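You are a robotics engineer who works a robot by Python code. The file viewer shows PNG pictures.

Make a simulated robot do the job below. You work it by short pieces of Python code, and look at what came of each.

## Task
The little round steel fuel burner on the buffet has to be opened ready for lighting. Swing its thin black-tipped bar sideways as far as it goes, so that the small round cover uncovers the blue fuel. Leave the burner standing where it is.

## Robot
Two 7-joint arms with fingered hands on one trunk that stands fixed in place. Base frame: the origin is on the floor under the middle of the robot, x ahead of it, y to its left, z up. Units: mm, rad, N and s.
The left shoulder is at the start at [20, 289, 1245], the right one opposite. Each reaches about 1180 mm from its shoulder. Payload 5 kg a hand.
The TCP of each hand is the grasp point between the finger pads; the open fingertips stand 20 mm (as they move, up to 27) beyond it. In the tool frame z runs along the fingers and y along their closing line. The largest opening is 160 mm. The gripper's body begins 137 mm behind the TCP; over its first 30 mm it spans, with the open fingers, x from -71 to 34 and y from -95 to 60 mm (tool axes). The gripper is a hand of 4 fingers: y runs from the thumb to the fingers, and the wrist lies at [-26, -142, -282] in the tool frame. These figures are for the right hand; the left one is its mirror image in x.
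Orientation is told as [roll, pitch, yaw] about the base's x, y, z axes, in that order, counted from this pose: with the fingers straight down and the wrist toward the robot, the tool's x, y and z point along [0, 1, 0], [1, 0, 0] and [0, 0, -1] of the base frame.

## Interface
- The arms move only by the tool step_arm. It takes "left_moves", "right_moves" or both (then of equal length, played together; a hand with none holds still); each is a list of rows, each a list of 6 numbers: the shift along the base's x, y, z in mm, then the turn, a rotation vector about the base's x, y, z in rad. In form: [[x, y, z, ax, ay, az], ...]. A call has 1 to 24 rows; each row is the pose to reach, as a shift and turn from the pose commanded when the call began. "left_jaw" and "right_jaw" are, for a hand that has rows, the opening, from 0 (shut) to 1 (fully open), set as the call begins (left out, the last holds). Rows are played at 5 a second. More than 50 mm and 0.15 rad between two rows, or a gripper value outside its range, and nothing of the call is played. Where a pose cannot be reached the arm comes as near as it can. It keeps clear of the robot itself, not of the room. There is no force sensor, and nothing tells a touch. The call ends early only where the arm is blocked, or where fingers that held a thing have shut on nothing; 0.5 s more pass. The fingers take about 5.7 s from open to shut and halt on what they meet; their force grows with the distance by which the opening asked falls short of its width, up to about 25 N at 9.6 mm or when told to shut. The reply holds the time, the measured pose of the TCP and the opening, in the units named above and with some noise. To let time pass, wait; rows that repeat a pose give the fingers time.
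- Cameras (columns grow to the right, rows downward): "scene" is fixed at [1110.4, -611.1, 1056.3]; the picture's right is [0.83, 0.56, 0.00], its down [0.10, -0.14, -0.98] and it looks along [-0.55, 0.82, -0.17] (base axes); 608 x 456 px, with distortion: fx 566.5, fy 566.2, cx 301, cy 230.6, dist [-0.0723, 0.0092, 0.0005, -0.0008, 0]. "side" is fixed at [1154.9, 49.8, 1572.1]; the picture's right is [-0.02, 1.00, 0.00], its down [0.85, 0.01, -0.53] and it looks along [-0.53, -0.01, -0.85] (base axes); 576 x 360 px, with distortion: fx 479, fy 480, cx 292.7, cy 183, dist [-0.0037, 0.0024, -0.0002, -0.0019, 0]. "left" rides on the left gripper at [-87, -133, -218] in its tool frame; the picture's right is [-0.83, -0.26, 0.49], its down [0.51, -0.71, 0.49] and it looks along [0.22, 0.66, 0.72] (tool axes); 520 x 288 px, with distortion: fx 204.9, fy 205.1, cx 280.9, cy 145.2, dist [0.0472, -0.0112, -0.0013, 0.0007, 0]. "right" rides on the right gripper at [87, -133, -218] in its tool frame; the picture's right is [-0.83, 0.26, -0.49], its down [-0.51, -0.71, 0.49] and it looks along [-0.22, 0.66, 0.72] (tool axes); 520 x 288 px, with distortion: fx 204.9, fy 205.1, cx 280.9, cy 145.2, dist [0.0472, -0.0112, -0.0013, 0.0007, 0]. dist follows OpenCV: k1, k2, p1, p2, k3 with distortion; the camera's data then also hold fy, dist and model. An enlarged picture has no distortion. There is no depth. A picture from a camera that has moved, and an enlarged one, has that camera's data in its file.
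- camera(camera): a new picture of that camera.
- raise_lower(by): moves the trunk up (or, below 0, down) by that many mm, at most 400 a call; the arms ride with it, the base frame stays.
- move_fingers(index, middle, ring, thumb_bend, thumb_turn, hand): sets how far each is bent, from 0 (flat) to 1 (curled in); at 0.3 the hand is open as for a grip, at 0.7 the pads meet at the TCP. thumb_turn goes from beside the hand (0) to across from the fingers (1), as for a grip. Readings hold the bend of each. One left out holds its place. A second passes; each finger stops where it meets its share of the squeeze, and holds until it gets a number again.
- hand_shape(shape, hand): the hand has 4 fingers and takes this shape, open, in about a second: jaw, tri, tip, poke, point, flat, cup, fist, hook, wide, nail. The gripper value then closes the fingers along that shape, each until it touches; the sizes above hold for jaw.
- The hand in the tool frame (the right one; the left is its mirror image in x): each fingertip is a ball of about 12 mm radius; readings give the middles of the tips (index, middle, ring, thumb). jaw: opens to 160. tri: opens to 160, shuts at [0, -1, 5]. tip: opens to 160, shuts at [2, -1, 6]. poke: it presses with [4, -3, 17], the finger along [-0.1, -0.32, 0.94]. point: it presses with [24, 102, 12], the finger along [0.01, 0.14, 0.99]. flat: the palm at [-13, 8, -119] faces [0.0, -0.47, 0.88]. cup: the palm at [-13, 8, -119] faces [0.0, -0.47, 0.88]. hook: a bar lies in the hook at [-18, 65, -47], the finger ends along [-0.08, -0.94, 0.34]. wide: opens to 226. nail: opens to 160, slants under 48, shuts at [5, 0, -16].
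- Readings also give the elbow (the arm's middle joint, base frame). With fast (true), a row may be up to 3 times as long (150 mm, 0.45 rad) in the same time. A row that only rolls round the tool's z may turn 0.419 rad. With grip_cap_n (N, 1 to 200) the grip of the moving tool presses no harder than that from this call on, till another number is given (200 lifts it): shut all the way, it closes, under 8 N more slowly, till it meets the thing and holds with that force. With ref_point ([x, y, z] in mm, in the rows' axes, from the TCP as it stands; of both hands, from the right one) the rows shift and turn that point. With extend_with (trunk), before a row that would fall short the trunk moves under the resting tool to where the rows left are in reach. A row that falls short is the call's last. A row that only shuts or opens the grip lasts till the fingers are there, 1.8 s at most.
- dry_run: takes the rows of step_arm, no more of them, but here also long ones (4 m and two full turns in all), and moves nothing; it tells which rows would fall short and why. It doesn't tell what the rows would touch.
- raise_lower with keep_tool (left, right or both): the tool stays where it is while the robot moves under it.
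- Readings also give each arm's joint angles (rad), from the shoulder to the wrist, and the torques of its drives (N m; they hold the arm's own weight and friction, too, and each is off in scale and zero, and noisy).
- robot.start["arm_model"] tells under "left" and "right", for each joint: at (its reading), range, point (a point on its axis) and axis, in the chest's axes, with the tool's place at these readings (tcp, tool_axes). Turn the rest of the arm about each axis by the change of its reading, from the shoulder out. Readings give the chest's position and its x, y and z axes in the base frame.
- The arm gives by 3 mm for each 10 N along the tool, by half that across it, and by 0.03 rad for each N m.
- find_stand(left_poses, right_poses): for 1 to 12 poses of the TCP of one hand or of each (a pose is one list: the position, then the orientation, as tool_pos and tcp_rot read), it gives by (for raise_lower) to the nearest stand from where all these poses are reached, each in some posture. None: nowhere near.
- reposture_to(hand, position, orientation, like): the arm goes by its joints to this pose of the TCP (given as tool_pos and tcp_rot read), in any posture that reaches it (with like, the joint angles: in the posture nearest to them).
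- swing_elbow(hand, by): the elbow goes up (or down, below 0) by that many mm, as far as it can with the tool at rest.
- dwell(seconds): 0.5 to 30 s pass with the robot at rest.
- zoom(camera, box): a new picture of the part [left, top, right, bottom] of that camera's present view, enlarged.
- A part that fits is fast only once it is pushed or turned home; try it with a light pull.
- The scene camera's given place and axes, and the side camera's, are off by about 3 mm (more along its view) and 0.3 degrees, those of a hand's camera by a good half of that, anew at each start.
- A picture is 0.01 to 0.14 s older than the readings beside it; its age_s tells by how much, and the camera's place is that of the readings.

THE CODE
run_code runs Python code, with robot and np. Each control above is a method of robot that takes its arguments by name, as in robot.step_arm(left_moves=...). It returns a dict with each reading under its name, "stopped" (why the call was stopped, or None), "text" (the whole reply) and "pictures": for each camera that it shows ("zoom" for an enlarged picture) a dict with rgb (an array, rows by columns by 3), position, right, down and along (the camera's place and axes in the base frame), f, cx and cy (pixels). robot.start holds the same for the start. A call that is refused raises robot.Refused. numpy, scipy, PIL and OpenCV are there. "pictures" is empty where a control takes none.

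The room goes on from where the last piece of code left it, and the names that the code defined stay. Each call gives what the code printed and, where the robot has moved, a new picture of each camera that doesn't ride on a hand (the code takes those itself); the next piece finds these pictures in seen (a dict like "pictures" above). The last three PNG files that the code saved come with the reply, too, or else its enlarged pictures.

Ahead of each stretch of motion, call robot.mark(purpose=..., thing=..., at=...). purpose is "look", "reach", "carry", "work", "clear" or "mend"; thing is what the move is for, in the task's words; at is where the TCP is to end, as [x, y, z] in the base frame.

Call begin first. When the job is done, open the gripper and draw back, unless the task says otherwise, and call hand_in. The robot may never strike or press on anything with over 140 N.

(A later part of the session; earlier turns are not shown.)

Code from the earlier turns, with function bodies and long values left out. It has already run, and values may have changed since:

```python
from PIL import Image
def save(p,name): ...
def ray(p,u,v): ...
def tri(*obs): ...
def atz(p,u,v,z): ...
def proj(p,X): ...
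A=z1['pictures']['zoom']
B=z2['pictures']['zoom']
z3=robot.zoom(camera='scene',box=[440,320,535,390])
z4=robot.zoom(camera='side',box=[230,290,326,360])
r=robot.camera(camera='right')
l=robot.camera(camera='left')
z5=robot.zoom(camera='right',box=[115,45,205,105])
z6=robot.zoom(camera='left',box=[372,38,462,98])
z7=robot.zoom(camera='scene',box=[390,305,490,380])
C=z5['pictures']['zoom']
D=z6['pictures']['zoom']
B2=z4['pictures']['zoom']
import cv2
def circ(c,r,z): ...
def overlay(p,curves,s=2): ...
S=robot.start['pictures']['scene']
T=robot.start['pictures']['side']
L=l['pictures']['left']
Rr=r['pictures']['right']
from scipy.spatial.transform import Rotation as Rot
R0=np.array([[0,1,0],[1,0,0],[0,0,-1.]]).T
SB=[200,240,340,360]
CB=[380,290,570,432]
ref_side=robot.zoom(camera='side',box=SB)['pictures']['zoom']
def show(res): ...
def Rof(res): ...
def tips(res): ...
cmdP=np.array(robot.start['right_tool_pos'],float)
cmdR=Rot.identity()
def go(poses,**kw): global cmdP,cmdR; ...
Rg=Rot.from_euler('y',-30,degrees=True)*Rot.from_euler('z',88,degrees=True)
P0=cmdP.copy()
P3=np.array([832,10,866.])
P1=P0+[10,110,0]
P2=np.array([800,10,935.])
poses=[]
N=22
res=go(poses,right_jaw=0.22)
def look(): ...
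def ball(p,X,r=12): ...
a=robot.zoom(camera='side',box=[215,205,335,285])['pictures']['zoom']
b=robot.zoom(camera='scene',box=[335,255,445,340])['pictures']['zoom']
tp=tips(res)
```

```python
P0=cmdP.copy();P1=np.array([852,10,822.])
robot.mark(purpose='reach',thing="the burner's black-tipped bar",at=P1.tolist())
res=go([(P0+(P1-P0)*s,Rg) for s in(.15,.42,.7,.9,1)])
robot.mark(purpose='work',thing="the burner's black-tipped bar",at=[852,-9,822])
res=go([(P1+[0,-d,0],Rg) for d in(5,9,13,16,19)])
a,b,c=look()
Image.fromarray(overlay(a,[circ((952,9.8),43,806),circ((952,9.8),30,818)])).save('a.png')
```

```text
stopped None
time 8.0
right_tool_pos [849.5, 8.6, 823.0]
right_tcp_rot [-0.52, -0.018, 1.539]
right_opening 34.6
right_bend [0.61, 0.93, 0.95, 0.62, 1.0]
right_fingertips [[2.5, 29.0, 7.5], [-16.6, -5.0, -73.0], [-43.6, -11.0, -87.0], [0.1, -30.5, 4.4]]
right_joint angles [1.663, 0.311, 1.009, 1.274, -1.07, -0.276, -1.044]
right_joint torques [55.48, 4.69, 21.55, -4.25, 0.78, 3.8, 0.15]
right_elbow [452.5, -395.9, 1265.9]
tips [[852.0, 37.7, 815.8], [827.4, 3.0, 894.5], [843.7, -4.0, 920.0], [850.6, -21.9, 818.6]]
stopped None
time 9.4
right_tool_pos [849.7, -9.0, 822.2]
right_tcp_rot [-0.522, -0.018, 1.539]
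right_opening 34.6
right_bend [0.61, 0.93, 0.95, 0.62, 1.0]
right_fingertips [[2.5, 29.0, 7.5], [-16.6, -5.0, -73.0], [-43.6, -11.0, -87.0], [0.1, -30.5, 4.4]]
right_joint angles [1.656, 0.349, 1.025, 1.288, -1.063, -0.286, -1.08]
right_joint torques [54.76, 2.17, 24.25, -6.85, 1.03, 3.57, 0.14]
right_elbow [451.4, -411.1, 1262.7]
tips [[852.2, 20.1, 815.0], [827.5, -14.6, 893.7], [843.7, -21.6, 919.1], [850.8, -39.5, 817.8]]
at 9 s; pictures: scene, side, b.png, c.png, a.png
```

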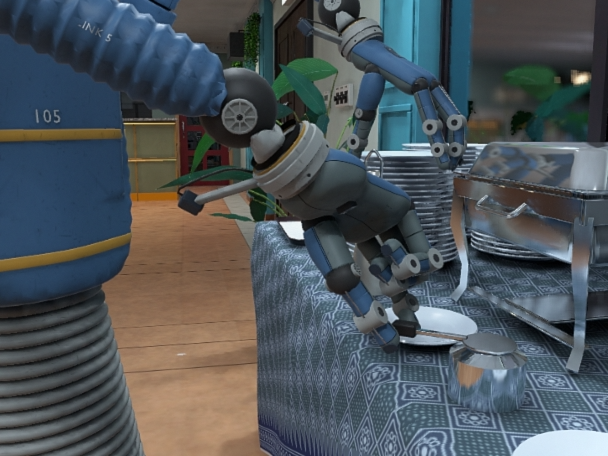

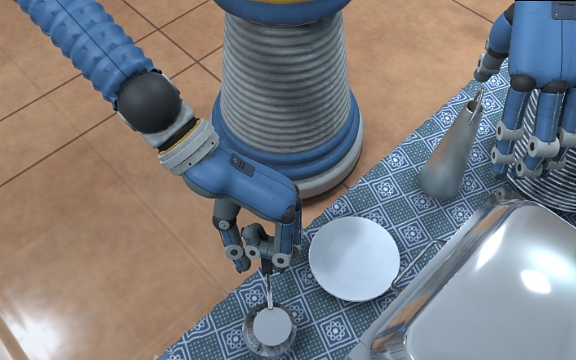

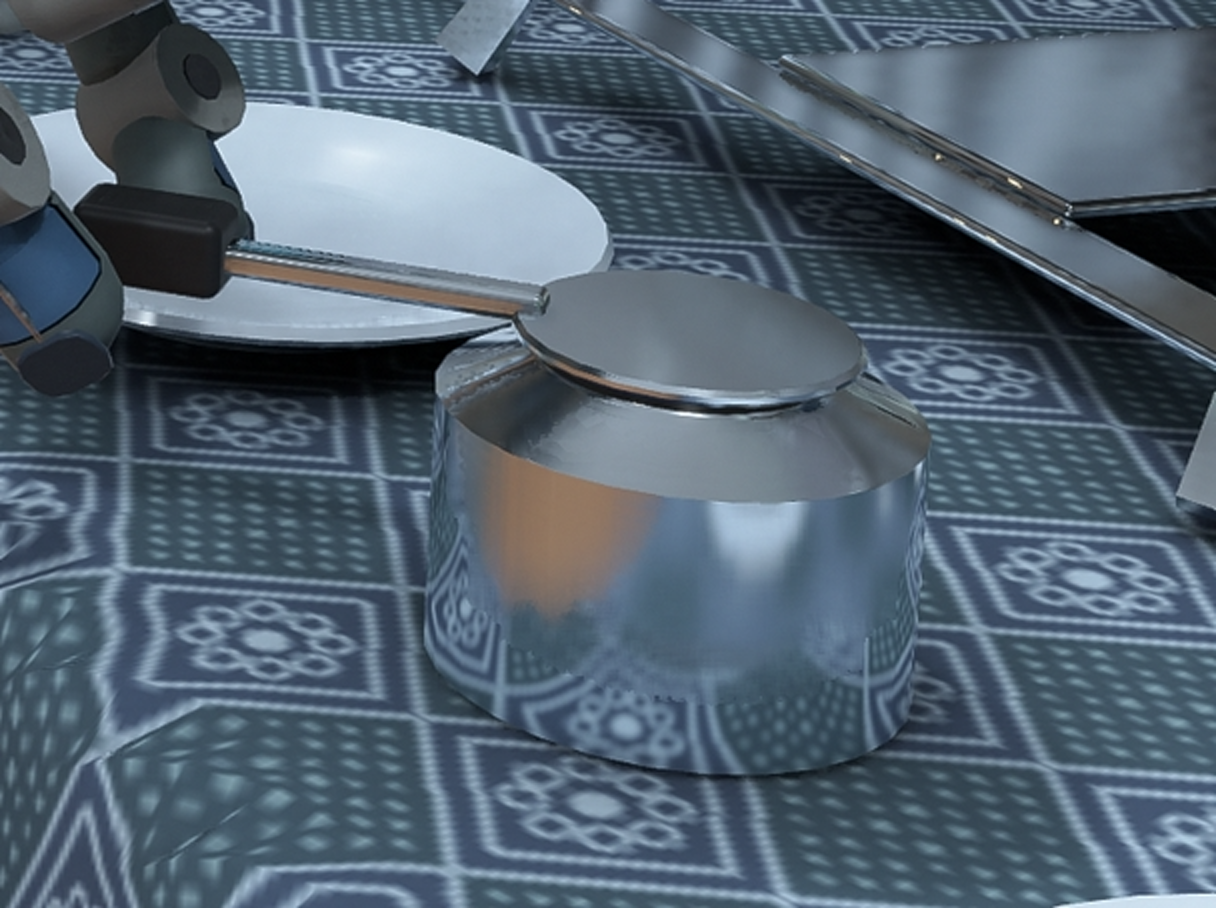

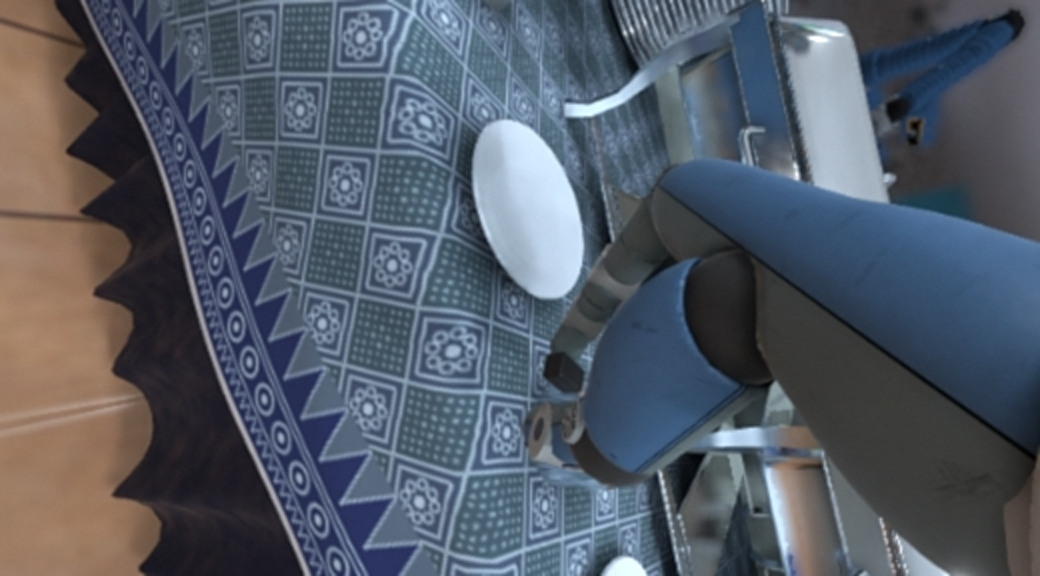

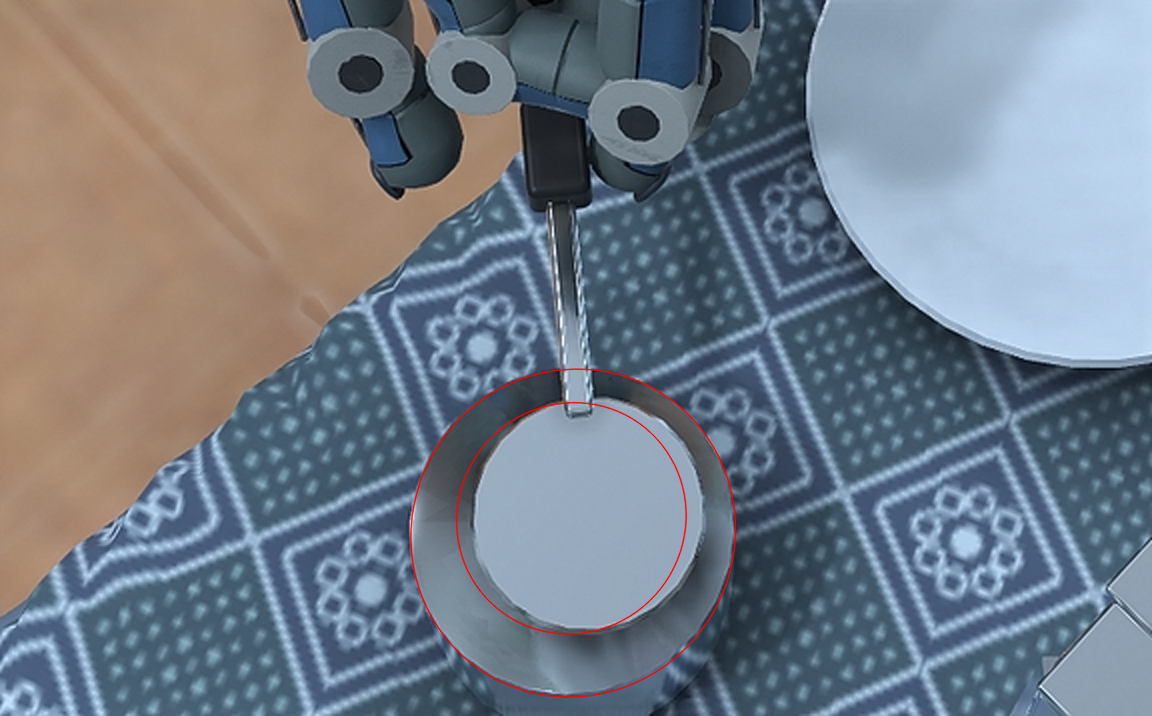

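```python
piv=np.array([913,6.7]);off=cmdP[:2]-tips(res)[0][:2]
def arcP(th,r=58.5,h=21):
    t=np.radians(th);M=np.array([[np.cos(t),-np.sin(t)],[np.sin(t),np.cos(t)]])
    return np.r_[piv+M@[-r,h]+off,822.5]
print(off,arcP(7.2),cmdP)
robot.mark(purpose='work',thing="the burner's black-tipped bar",at=arcP(65).round().tolist())
res=go([(arcP(t),Rg) for t in (10,14,19,24,29,34,39,44,49,54,58,62,65)])
def model(th,pv=(912,9.7),c=(952,9.8)):
    t=np.radians(th);M=np.array([[np.cos(t),-np.sin(t)],[np.sin(t),np.cos(t)]]);pv=np.array(pv)
    cc=pv+M@(np.array(c)-pv)
    tipb=np.array([np.r_[pv+M@(np.array(q)-pv),827] for q in((838,.8),(838,18.5),(866,18.5),(866,.8),(838,.8))])
    bar=np.array([np.r_[pv+M@(np.array(q)-pv),821.5] for q in((866,9.7),(925,9.7))])
    return [circ(c,43,806),circ(cc,30,818),tipb,bar]
a,b,c=look();Image.fromarray(overlay(a,model(65))).save('a.png')
```

```text
[ -0.2 -29.1] [852.12929207  -8.89758544 822.5       ] [852.  -9. 822.]
stopped None
time 12.4
right_tool_pos [867.2, -66.7, 823.0]
right_tcp_rot [-0.522, -0.018, 1.541]
right_opening 34.6
right_bend [0.61, 0.93, 0.95, 0.62, 1.0]
right_fingertips [[2.5, 29.0, 7.5], [-16.6, -5.0, -73.0], [-43.6, -11.0, -87.0], [0.1, -30.5, 4.4]]
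right_joint angles [1.588, 0.449, 1.143, 1.253, -1.038, -0.384, -1.239]
right_joint torques [55.91, 1.48, 23.94, -2.85, 1.3, 3.77, 0.25]
right_elbow [438.1, -451.0, 1236.7]
tips [[869.6, -37.6, 815.8], [845.0, -72.3, 894.5], [861.2, -79.3, 919.9], [868.4, -97.2, 818.6]]
at 12 s; pictures: scene, side, b.png, c.png, a.png
```

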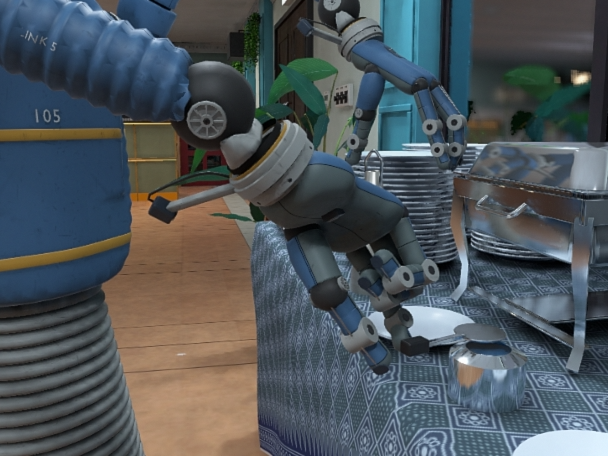

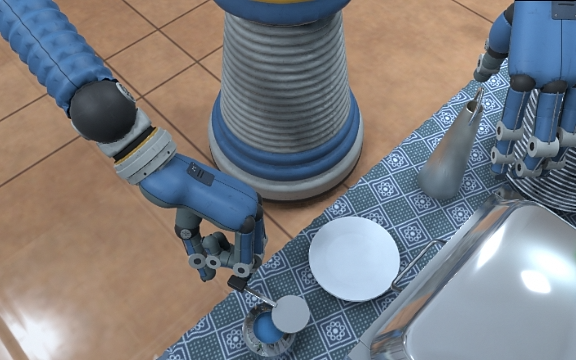

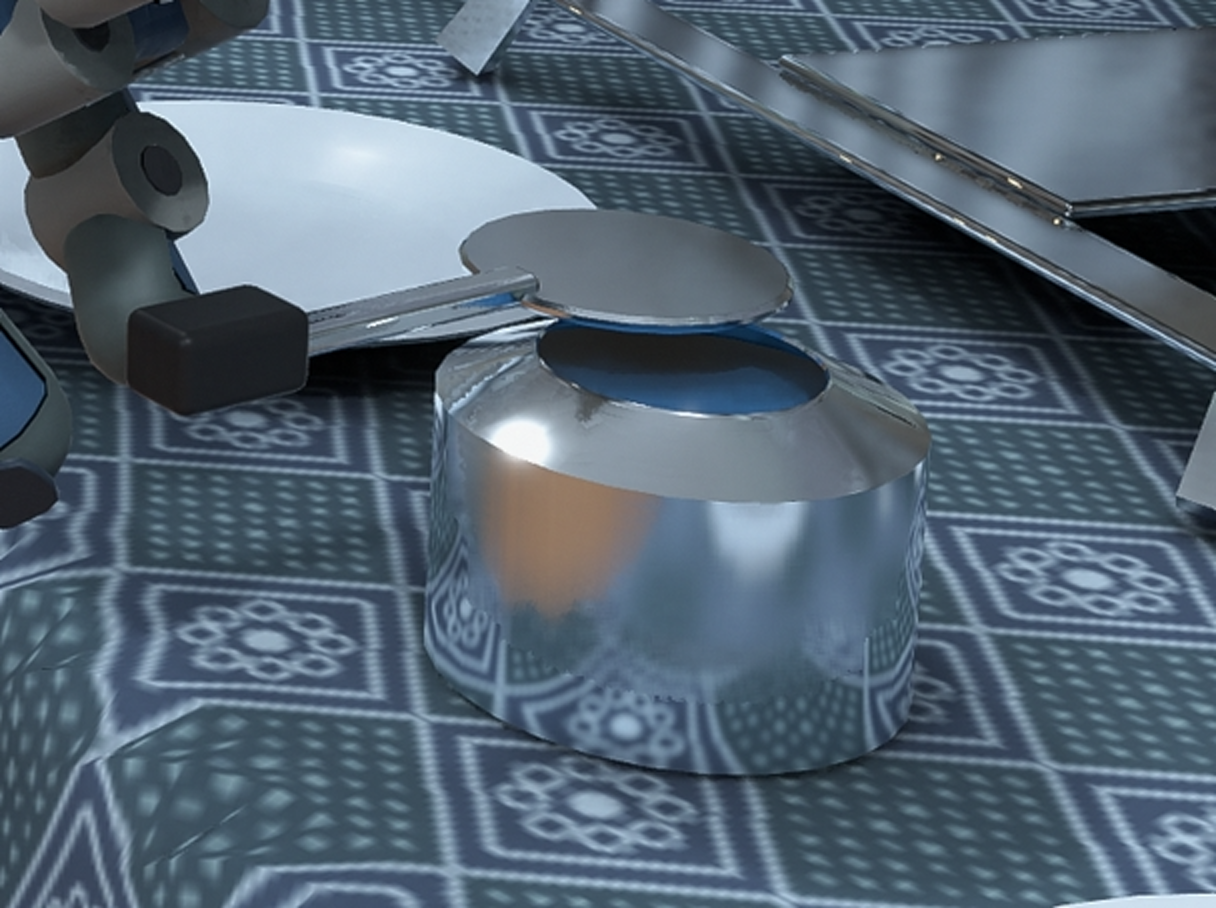

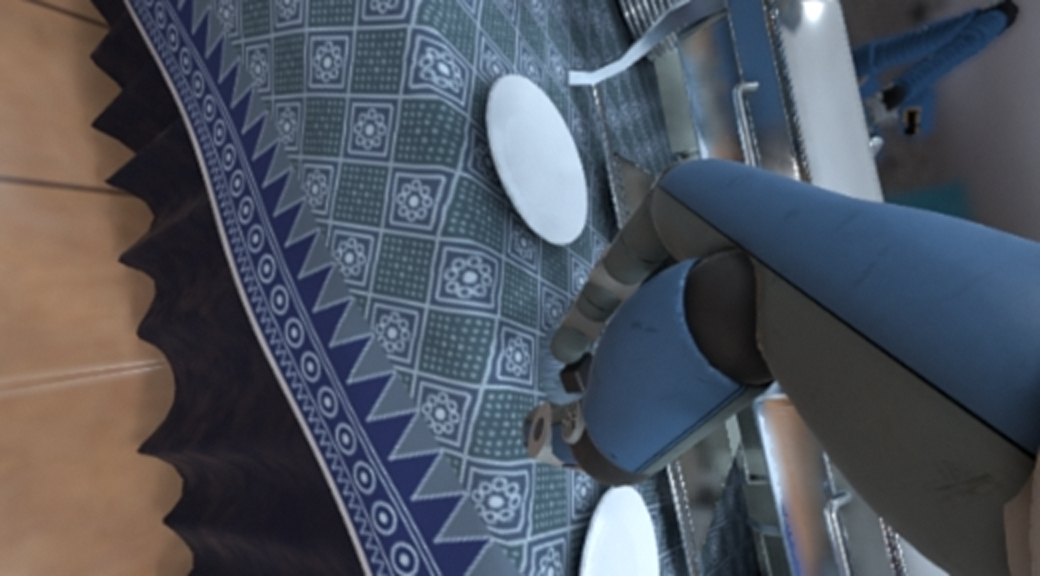

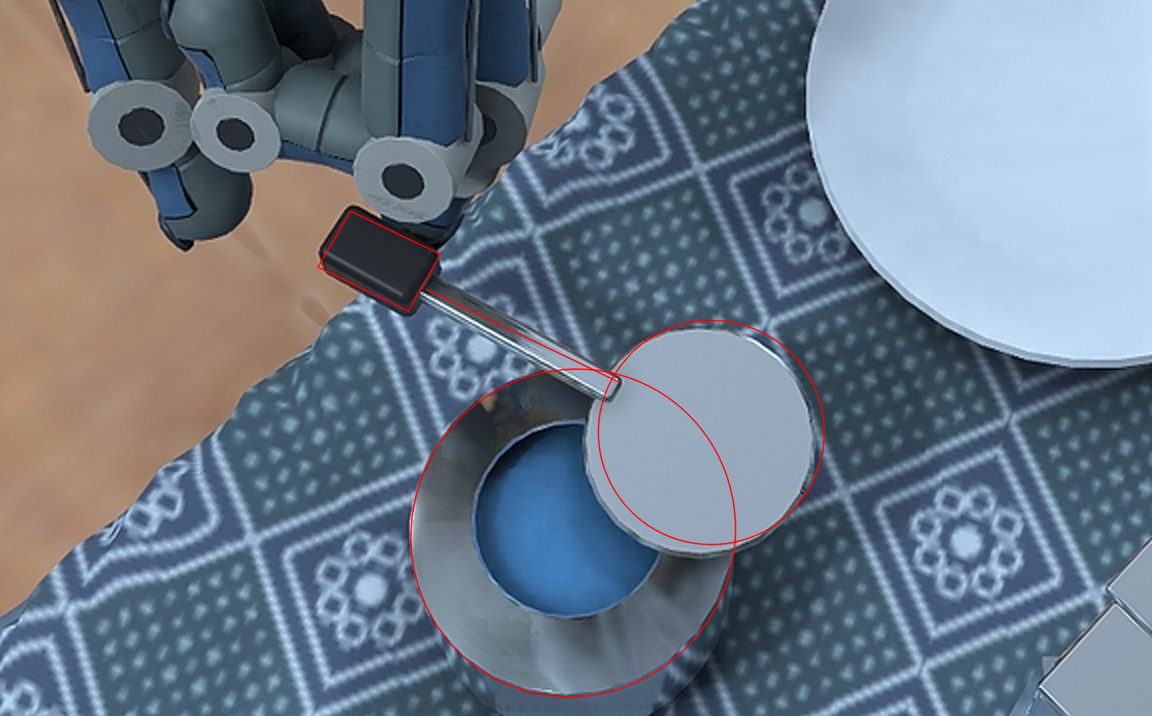

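```python
cc=atz(a,700/2-.25,441/2-.25,818);tc=atz(a,379/2-.25,257/2-.25,827);print(cc,tc)
d=cc[:2]-tc[:2];th=np.arctan2(d[1],d[0]);print(np.degrees(th))
M=np.array([[np.cos(th),-np.sin(th)],[np.sin(th),np.cos(th)]]);c0=atz(ref_side,570/2-.25,515/2-.25,818)[:2]
pv=np.linalg.solve(np.eye(2)-M,cc[:2]-M@c0);print('pivot',pv,c0)
piv=np.array([914.5,7.5])
robot.mark(purpose='work',thing="the burner's black-tipped bar",at=arcP(82,r=61).round().tolist())
res=go([(arcP(t,r=r_),Rg) for t,r_ in ((67,60),(71,60.5),(75,61),(79,61),(82,61))])
a,b,c=look();Image.fromarray(overlay(a,model(82,pv,c0))).save('a.png')
```

```text
[931.9  43.2 818. ] [885.8 -44.7 827. ]
62.324804521745826
pivot [914.03609482   9.81355776] [951.9   9.5]
stopped None
time 13.9
right_tool_pos [882.5, -79.8, 822.4]
right_tcp_rot [-0.522, -0.018, 1.539]
right_opening 34.6
right_bend [0.61, 0.93, 0.95, 0.62, 1.0]
right_fingertips [[2.5, 29.0, 7.5], [-16.6, -5.0, -73.0], [-43.6, -11.0, -87.0], [0.1, -30.5, 4.4]]
right_joint angles [1.555, 0.449, 1.196, 1.19, -1.004, -0.433, -1.318]
right_joint torques [55.75, 1.59, 22.6, -3.24, 1.49, 3.5, 0.21]
right_elbow [438.0, -452.5, 1225.5]
tips [[885.0, -50.7, 815.2], [860.3, -85.4, 893.9], [876.5, -92.4, 919.3], [883.6, -110.3, 818.0]]
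at 14 s; pictures: scene, side, b.png, c.png, a.png
```

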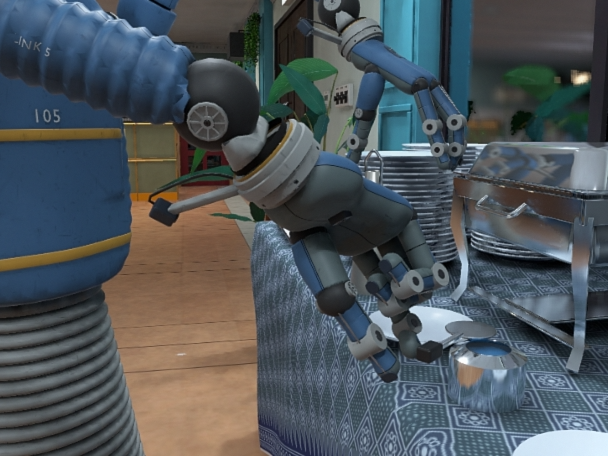

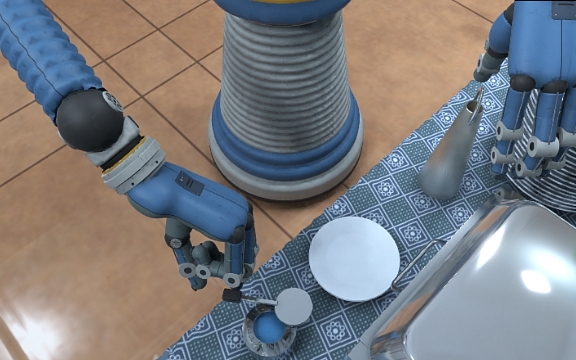

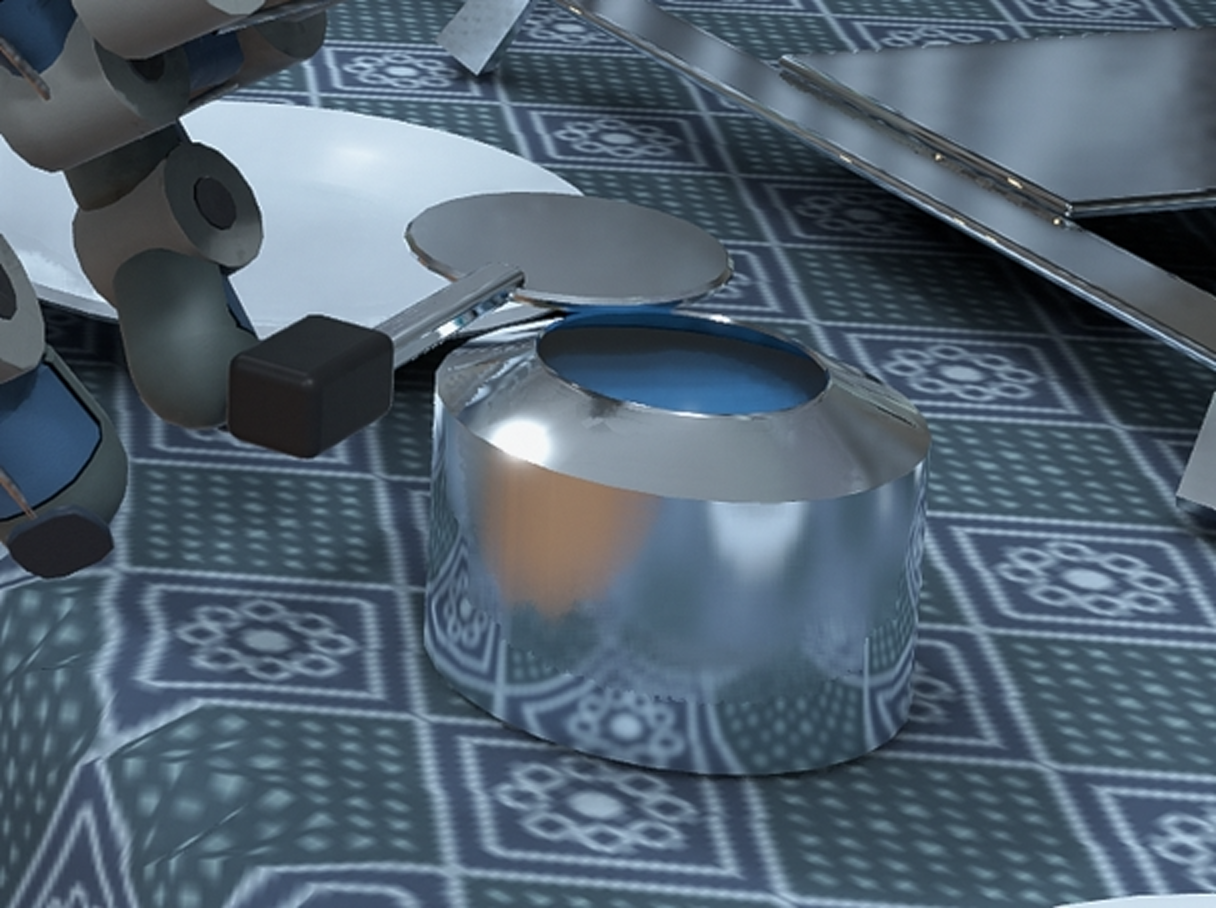

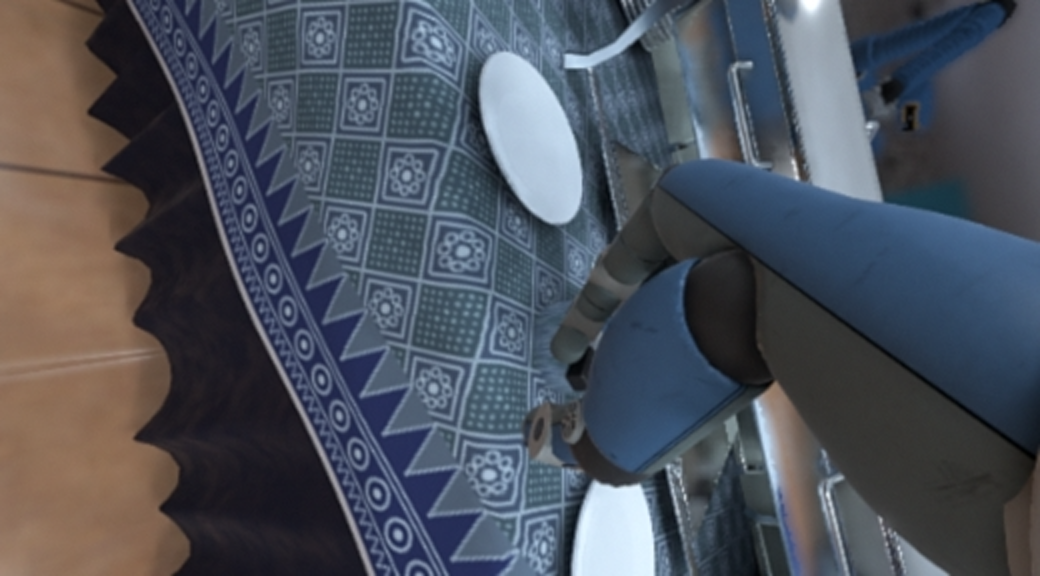

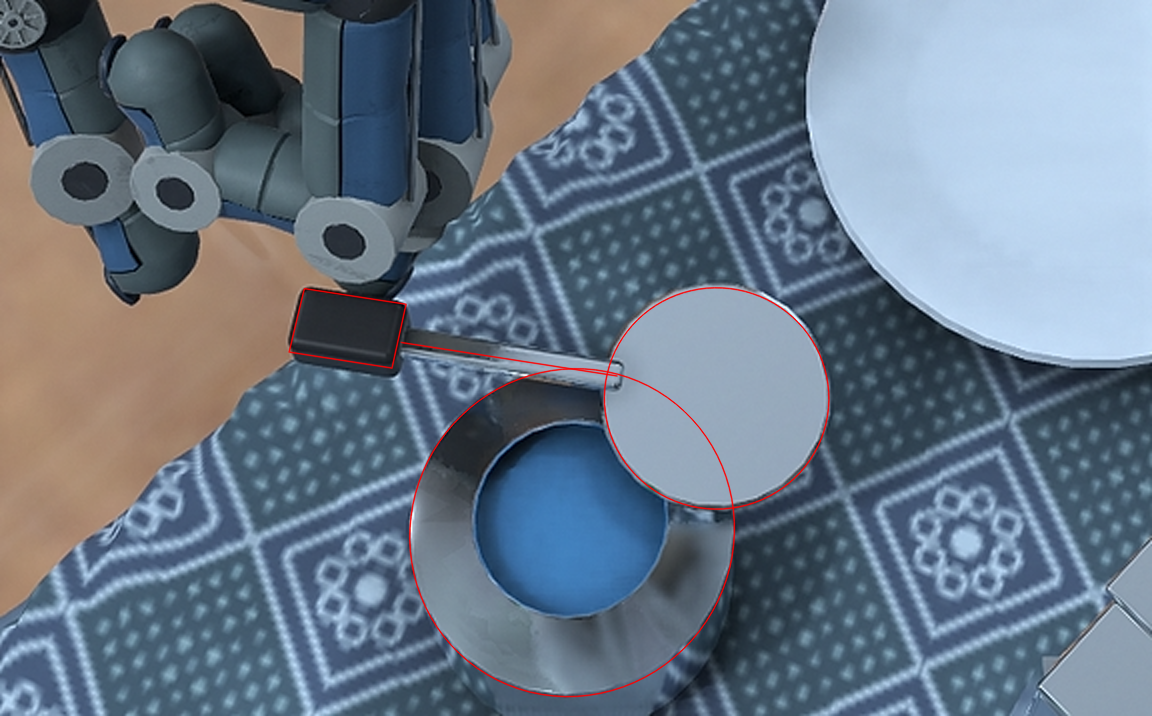

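```python
robot.mark(purpose='work',thing="the burner's black-tipped bar",at=arcP(95,r=62).round().tolist())
res=go([(arcP(t,r=62),Rg) for t in (85,89,92,95)])
b_prev=b
a,b,c=look();Image.fromarray(overlay(a,model(95,pv,c0))).save('a.png')
df=np.abs(b['rgb'].astype(int)-b_prev['rgb'].astype(int)).sum(2);Image.fromarray(np.clip(df*2,0,255).astype('uint8')).save('c.png')
```

```text
stopped None
time 15.4
right_tool_pos [897.5, -86.1, 823.1]
right_tcp_rot [-0.522, -0.018, 1.539]
right_opening 34.8
right_bend [0.6, 0.93, 0.95, 0.62, 1.0]
right_fingertips [[1.9, 29.9, 6.3], [-16.6, -5.0, -73.0], [-43.6, -11.0, -87.0], [0.1, -30.5, 4.4]]
right_joint angles [1.531, 0.435, 1.234, 1.126, -0.976, -0.475, -1.377]
right_joint torques [57.98, 2.47, 24.09, -1.08, 1.57, 3.52, 0.03]
right_elbow [438.4, -449.2, 1216.0]
tips [[899.9, -56.2, 817.2], [875.3, -91.7, 894.6], [891.5, -98.7, 920.0], [898.6, -116.6, 818.7]]
at 15 s; pictures: scene, side, b.png, a.png, c.png
```

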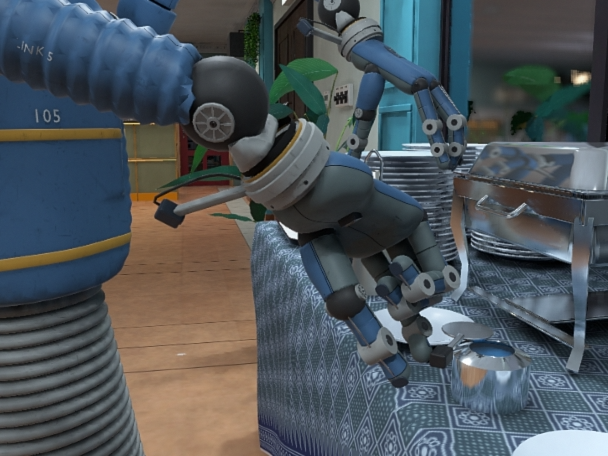

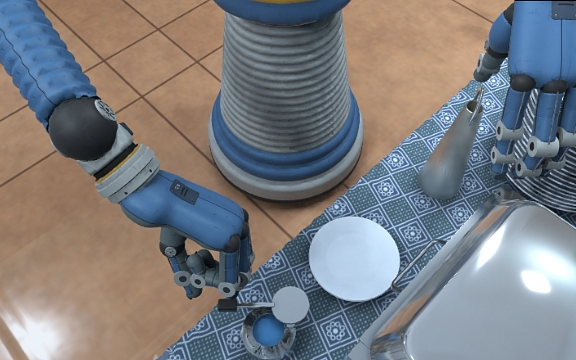

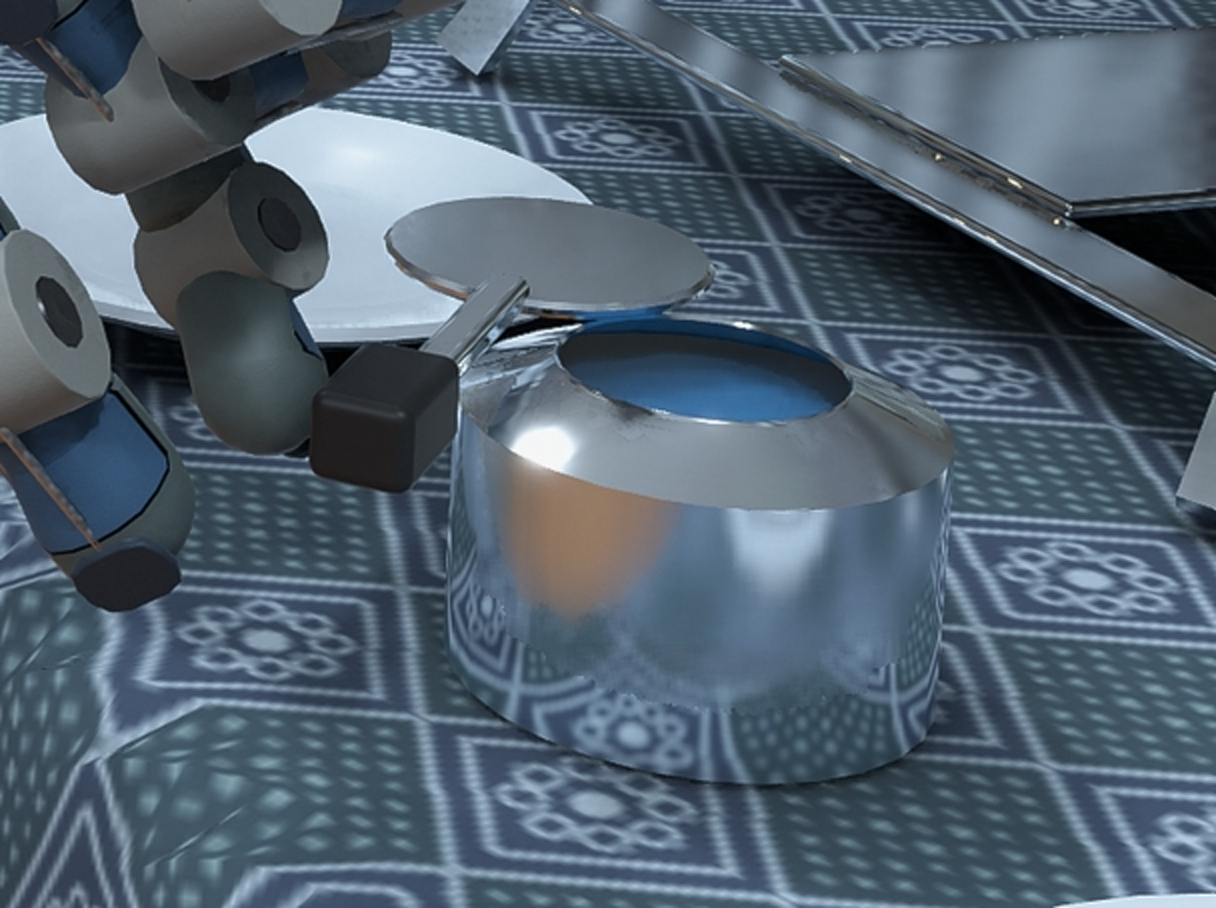

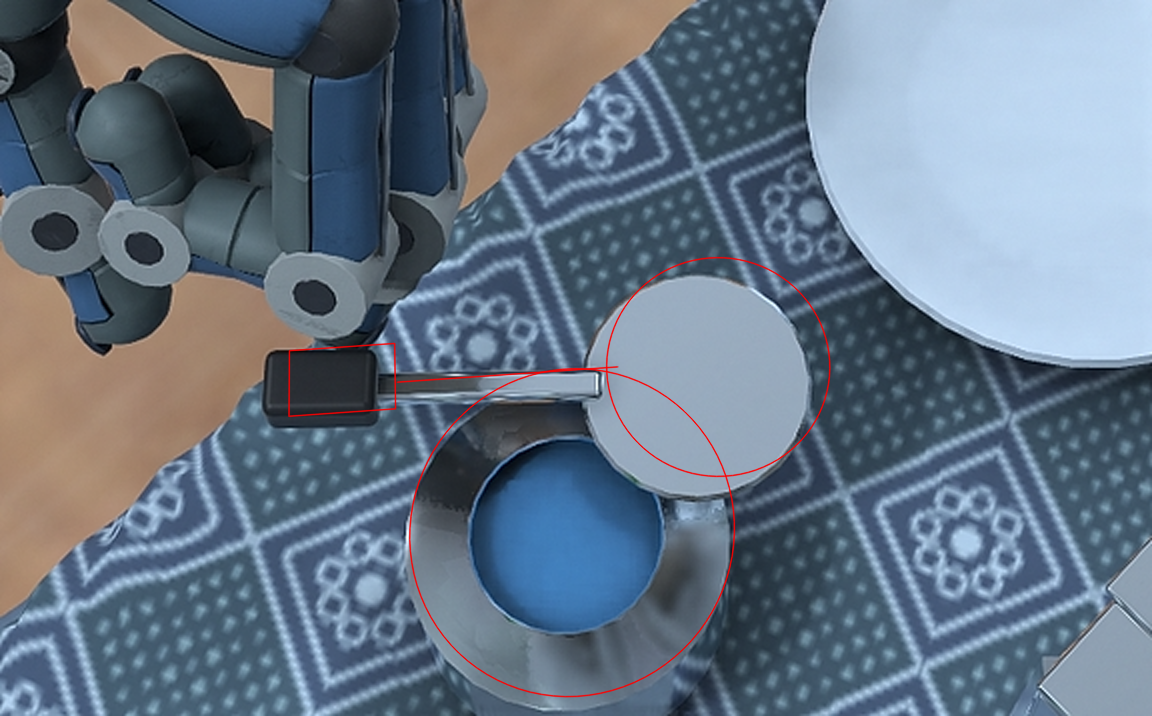

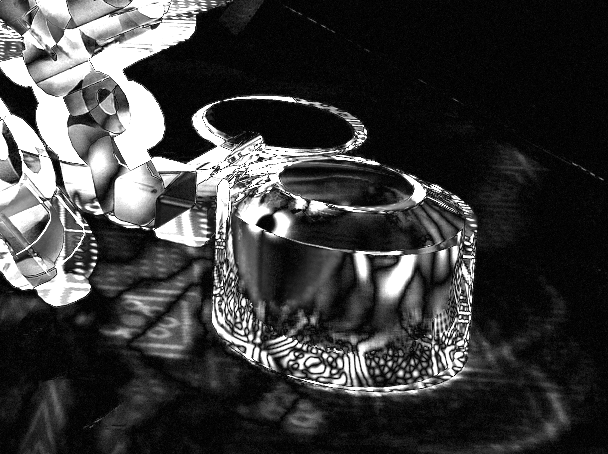

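```python
def fitc(p,c,r,z,arc=(0,360)):
    from scipy.ndimage import map_coordinates,gaussian_filter
    from scipy.optimize import minimize
    im=p['rgb'].astype(float);g=np.sqrt(sum(gaussian_filter(im[...,k],1.0,order=o)**2 for k in range(3) for o in((0,1),(1,0))))
    t=np.radians(np.linspace(*arc,150))
    def f(x):
        q=proj(p,np.stack([x[0]+r*np.cos(t),x[1]+r*np.sin(t),z+0*t],1));return -np.sqrt(map_coordinates(g,[q[:,1],q[:,0]],order=1)).mean()
    best=min(([c[0]+i,c[1]+j] for i in np.arange(-3,3.1,.5) for j in np.arange(-3,3.1,.5)),key=f)
    return minimize(f,best,method='Nelder-Mead',options={'initial_simplex':np.array(best)+np.array([[0,0],[.3,0],[0,.3]])}).x
def state(a):
    cc=fitc(a,atz(a,348,193,818),30,818);bc=fitc(a,atz(a,283,267,816),25.3,816,(170,440))
    m=(a['rgb'][165:225,120:200].astype(int).max(2)<75);n,lab,st,cen=cv2.connectedComponentsWithStats(cv2.morphologyEx(m.astype('uint8'),cv2.MORPH_OPEN,np.ones((15,15),'uint8')))
    k=1+np.argmax(st[1:,4]);tc=atz(a,cen[k][0]+120,cen[k][1]+165,820.5)[:2]
    d=cc-tc;thw=np.degrees(np.arctan2(d[1],d[0]));rel=2*np.degrees(np.arcsin(np.linalg.norm(cc-bc)/2/37.9))
    print('cover',cc.round(1),'body',bc.round(1),'tip',tc,'bar angle',round(thw,1),'on body',round(rel,1),'body turn',round(thw-rel,1))
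    return cc,bc
cc,bc=state(a)
Image.fromarray(overlay(a,[circ(cc,30,818),circ(bc,25.3,816),circ(bc,43,806)])).save('a.png')
```

```text
cover [916.2  42. ] body [956.4   9. ] tip [919.6 -57.5] bar angle 91.9 on body 86.5 body turn 5.5
at 15 s; pictures: a.png
```

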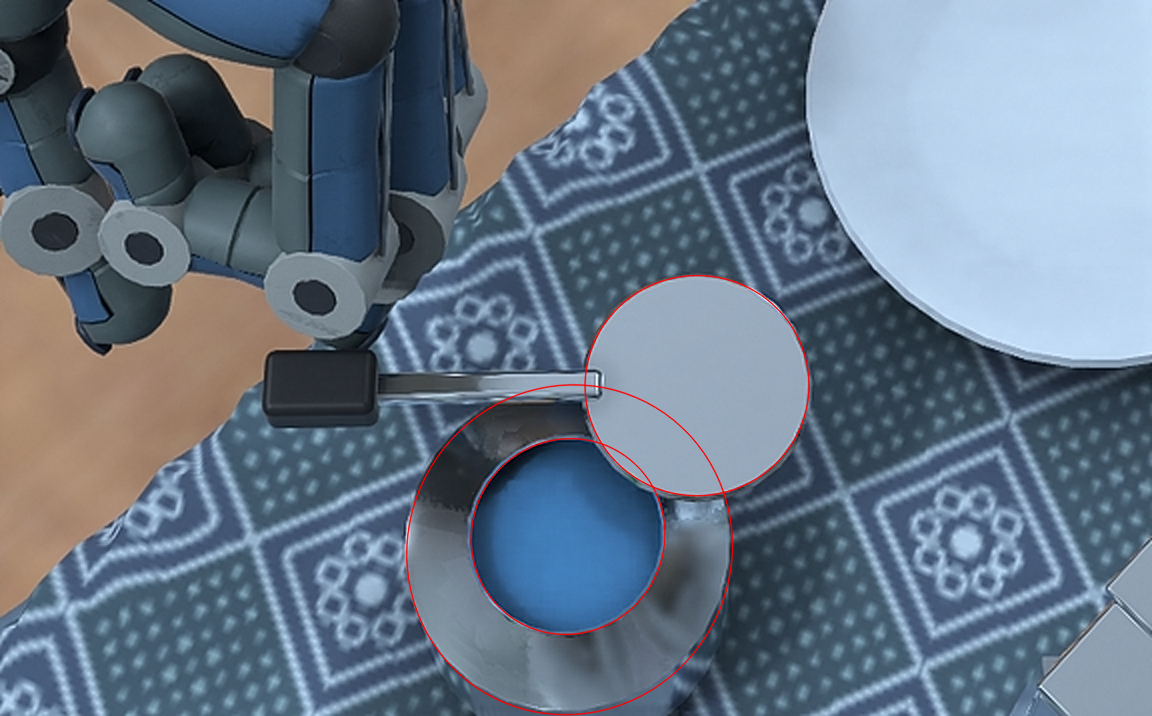

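```python
P0=cmdP.copy();P3=np.array([790,-140,930.]);P1=P0+[-45,-3,3];P2=P3+[25,20,-50]
robot.mark(purpose='clear',thing="the burner's black-tipped bar",at=P3.tolist())
poses=[];N=20
for i in range(1,N+1):
    t=i/N;s=t*t*(3-2*t)
    poses.append(((1-s)**3*P0+3*s*(1-s)**2*P1+3*s*s*(1-s)*P2+s**3*P3,Rg))
res=go(poses,right_jaw=1.0)
a,b,c=look();cc,bc=state(a)
```

```text
stopped None
time 20.7
right_tool_pos [789.0, -140.8, 930.7]
right_tcp_rot [-0.522, -0.018, 1.539]
right_opening 149.8
right_bend [0.3, 0.93, 0.95, 0.34, 0.97]
right_fingertips [[0.7, 90.6, 5.0], [-16.6, -5.0, -73.0], [-43.6, -11.0, -87.0], [-0.2, -92.7, 3.4]]
right_joint angles [1.88, 0.684, 0.998, 1.637, -1.101, -0.38, -1.061]
right_joint torques [48.29, 0.18, 24.04, -5.73, 0.9, 3.79, 0.12]
right_elbow [374.6, -550.3, 1333.5]
tips [[793.8, -50.2, 927.6], [766.8, -146.4, 1002.2], [783.0, -153.4, 1027.6], [787.9, -233.4, 926.2]]
cover [916.4  41.2] body [957.1   9. ] tip [919. -60.] bar angle 91.4 on body 86.3 body turn 5.2
at 21 s; pictures: scene, side, a.png, b.png, c.png
```

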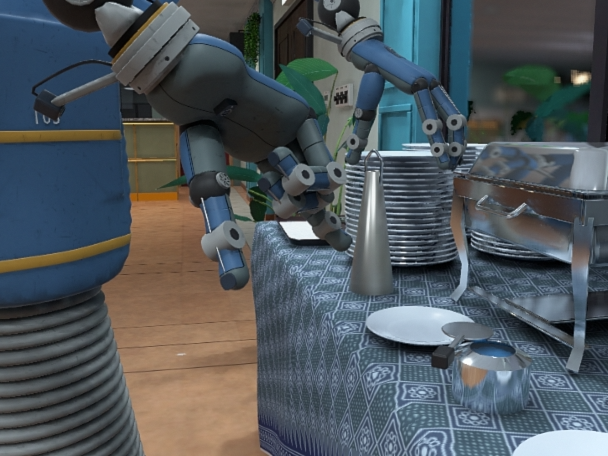

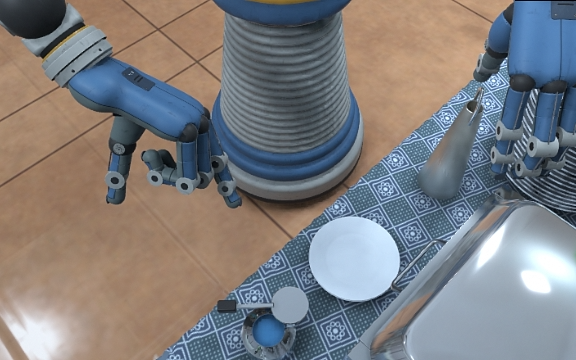

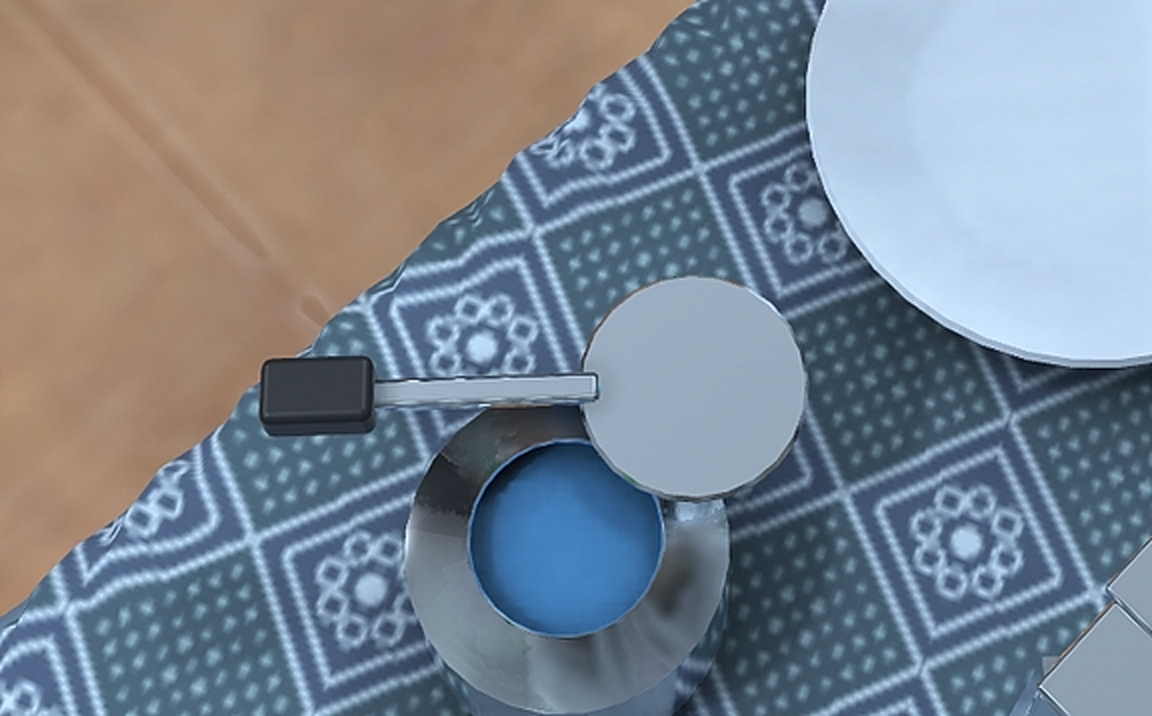

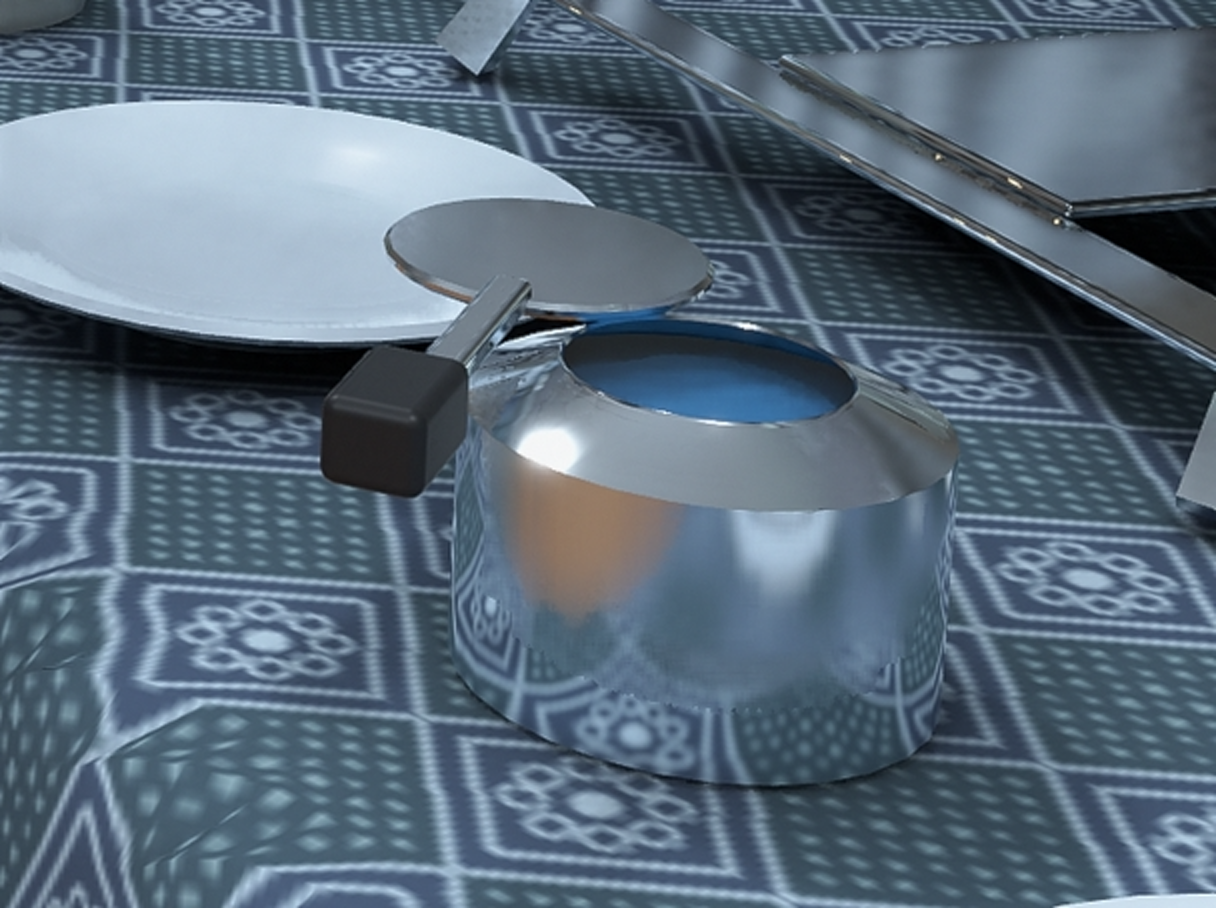

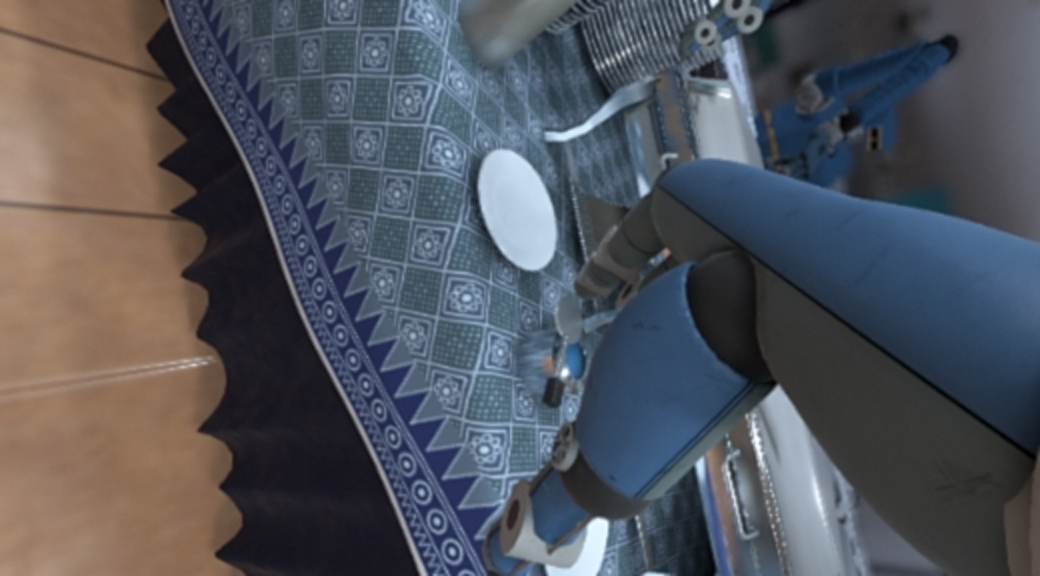

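Request:
hand_in()

```text
Handed in.
```

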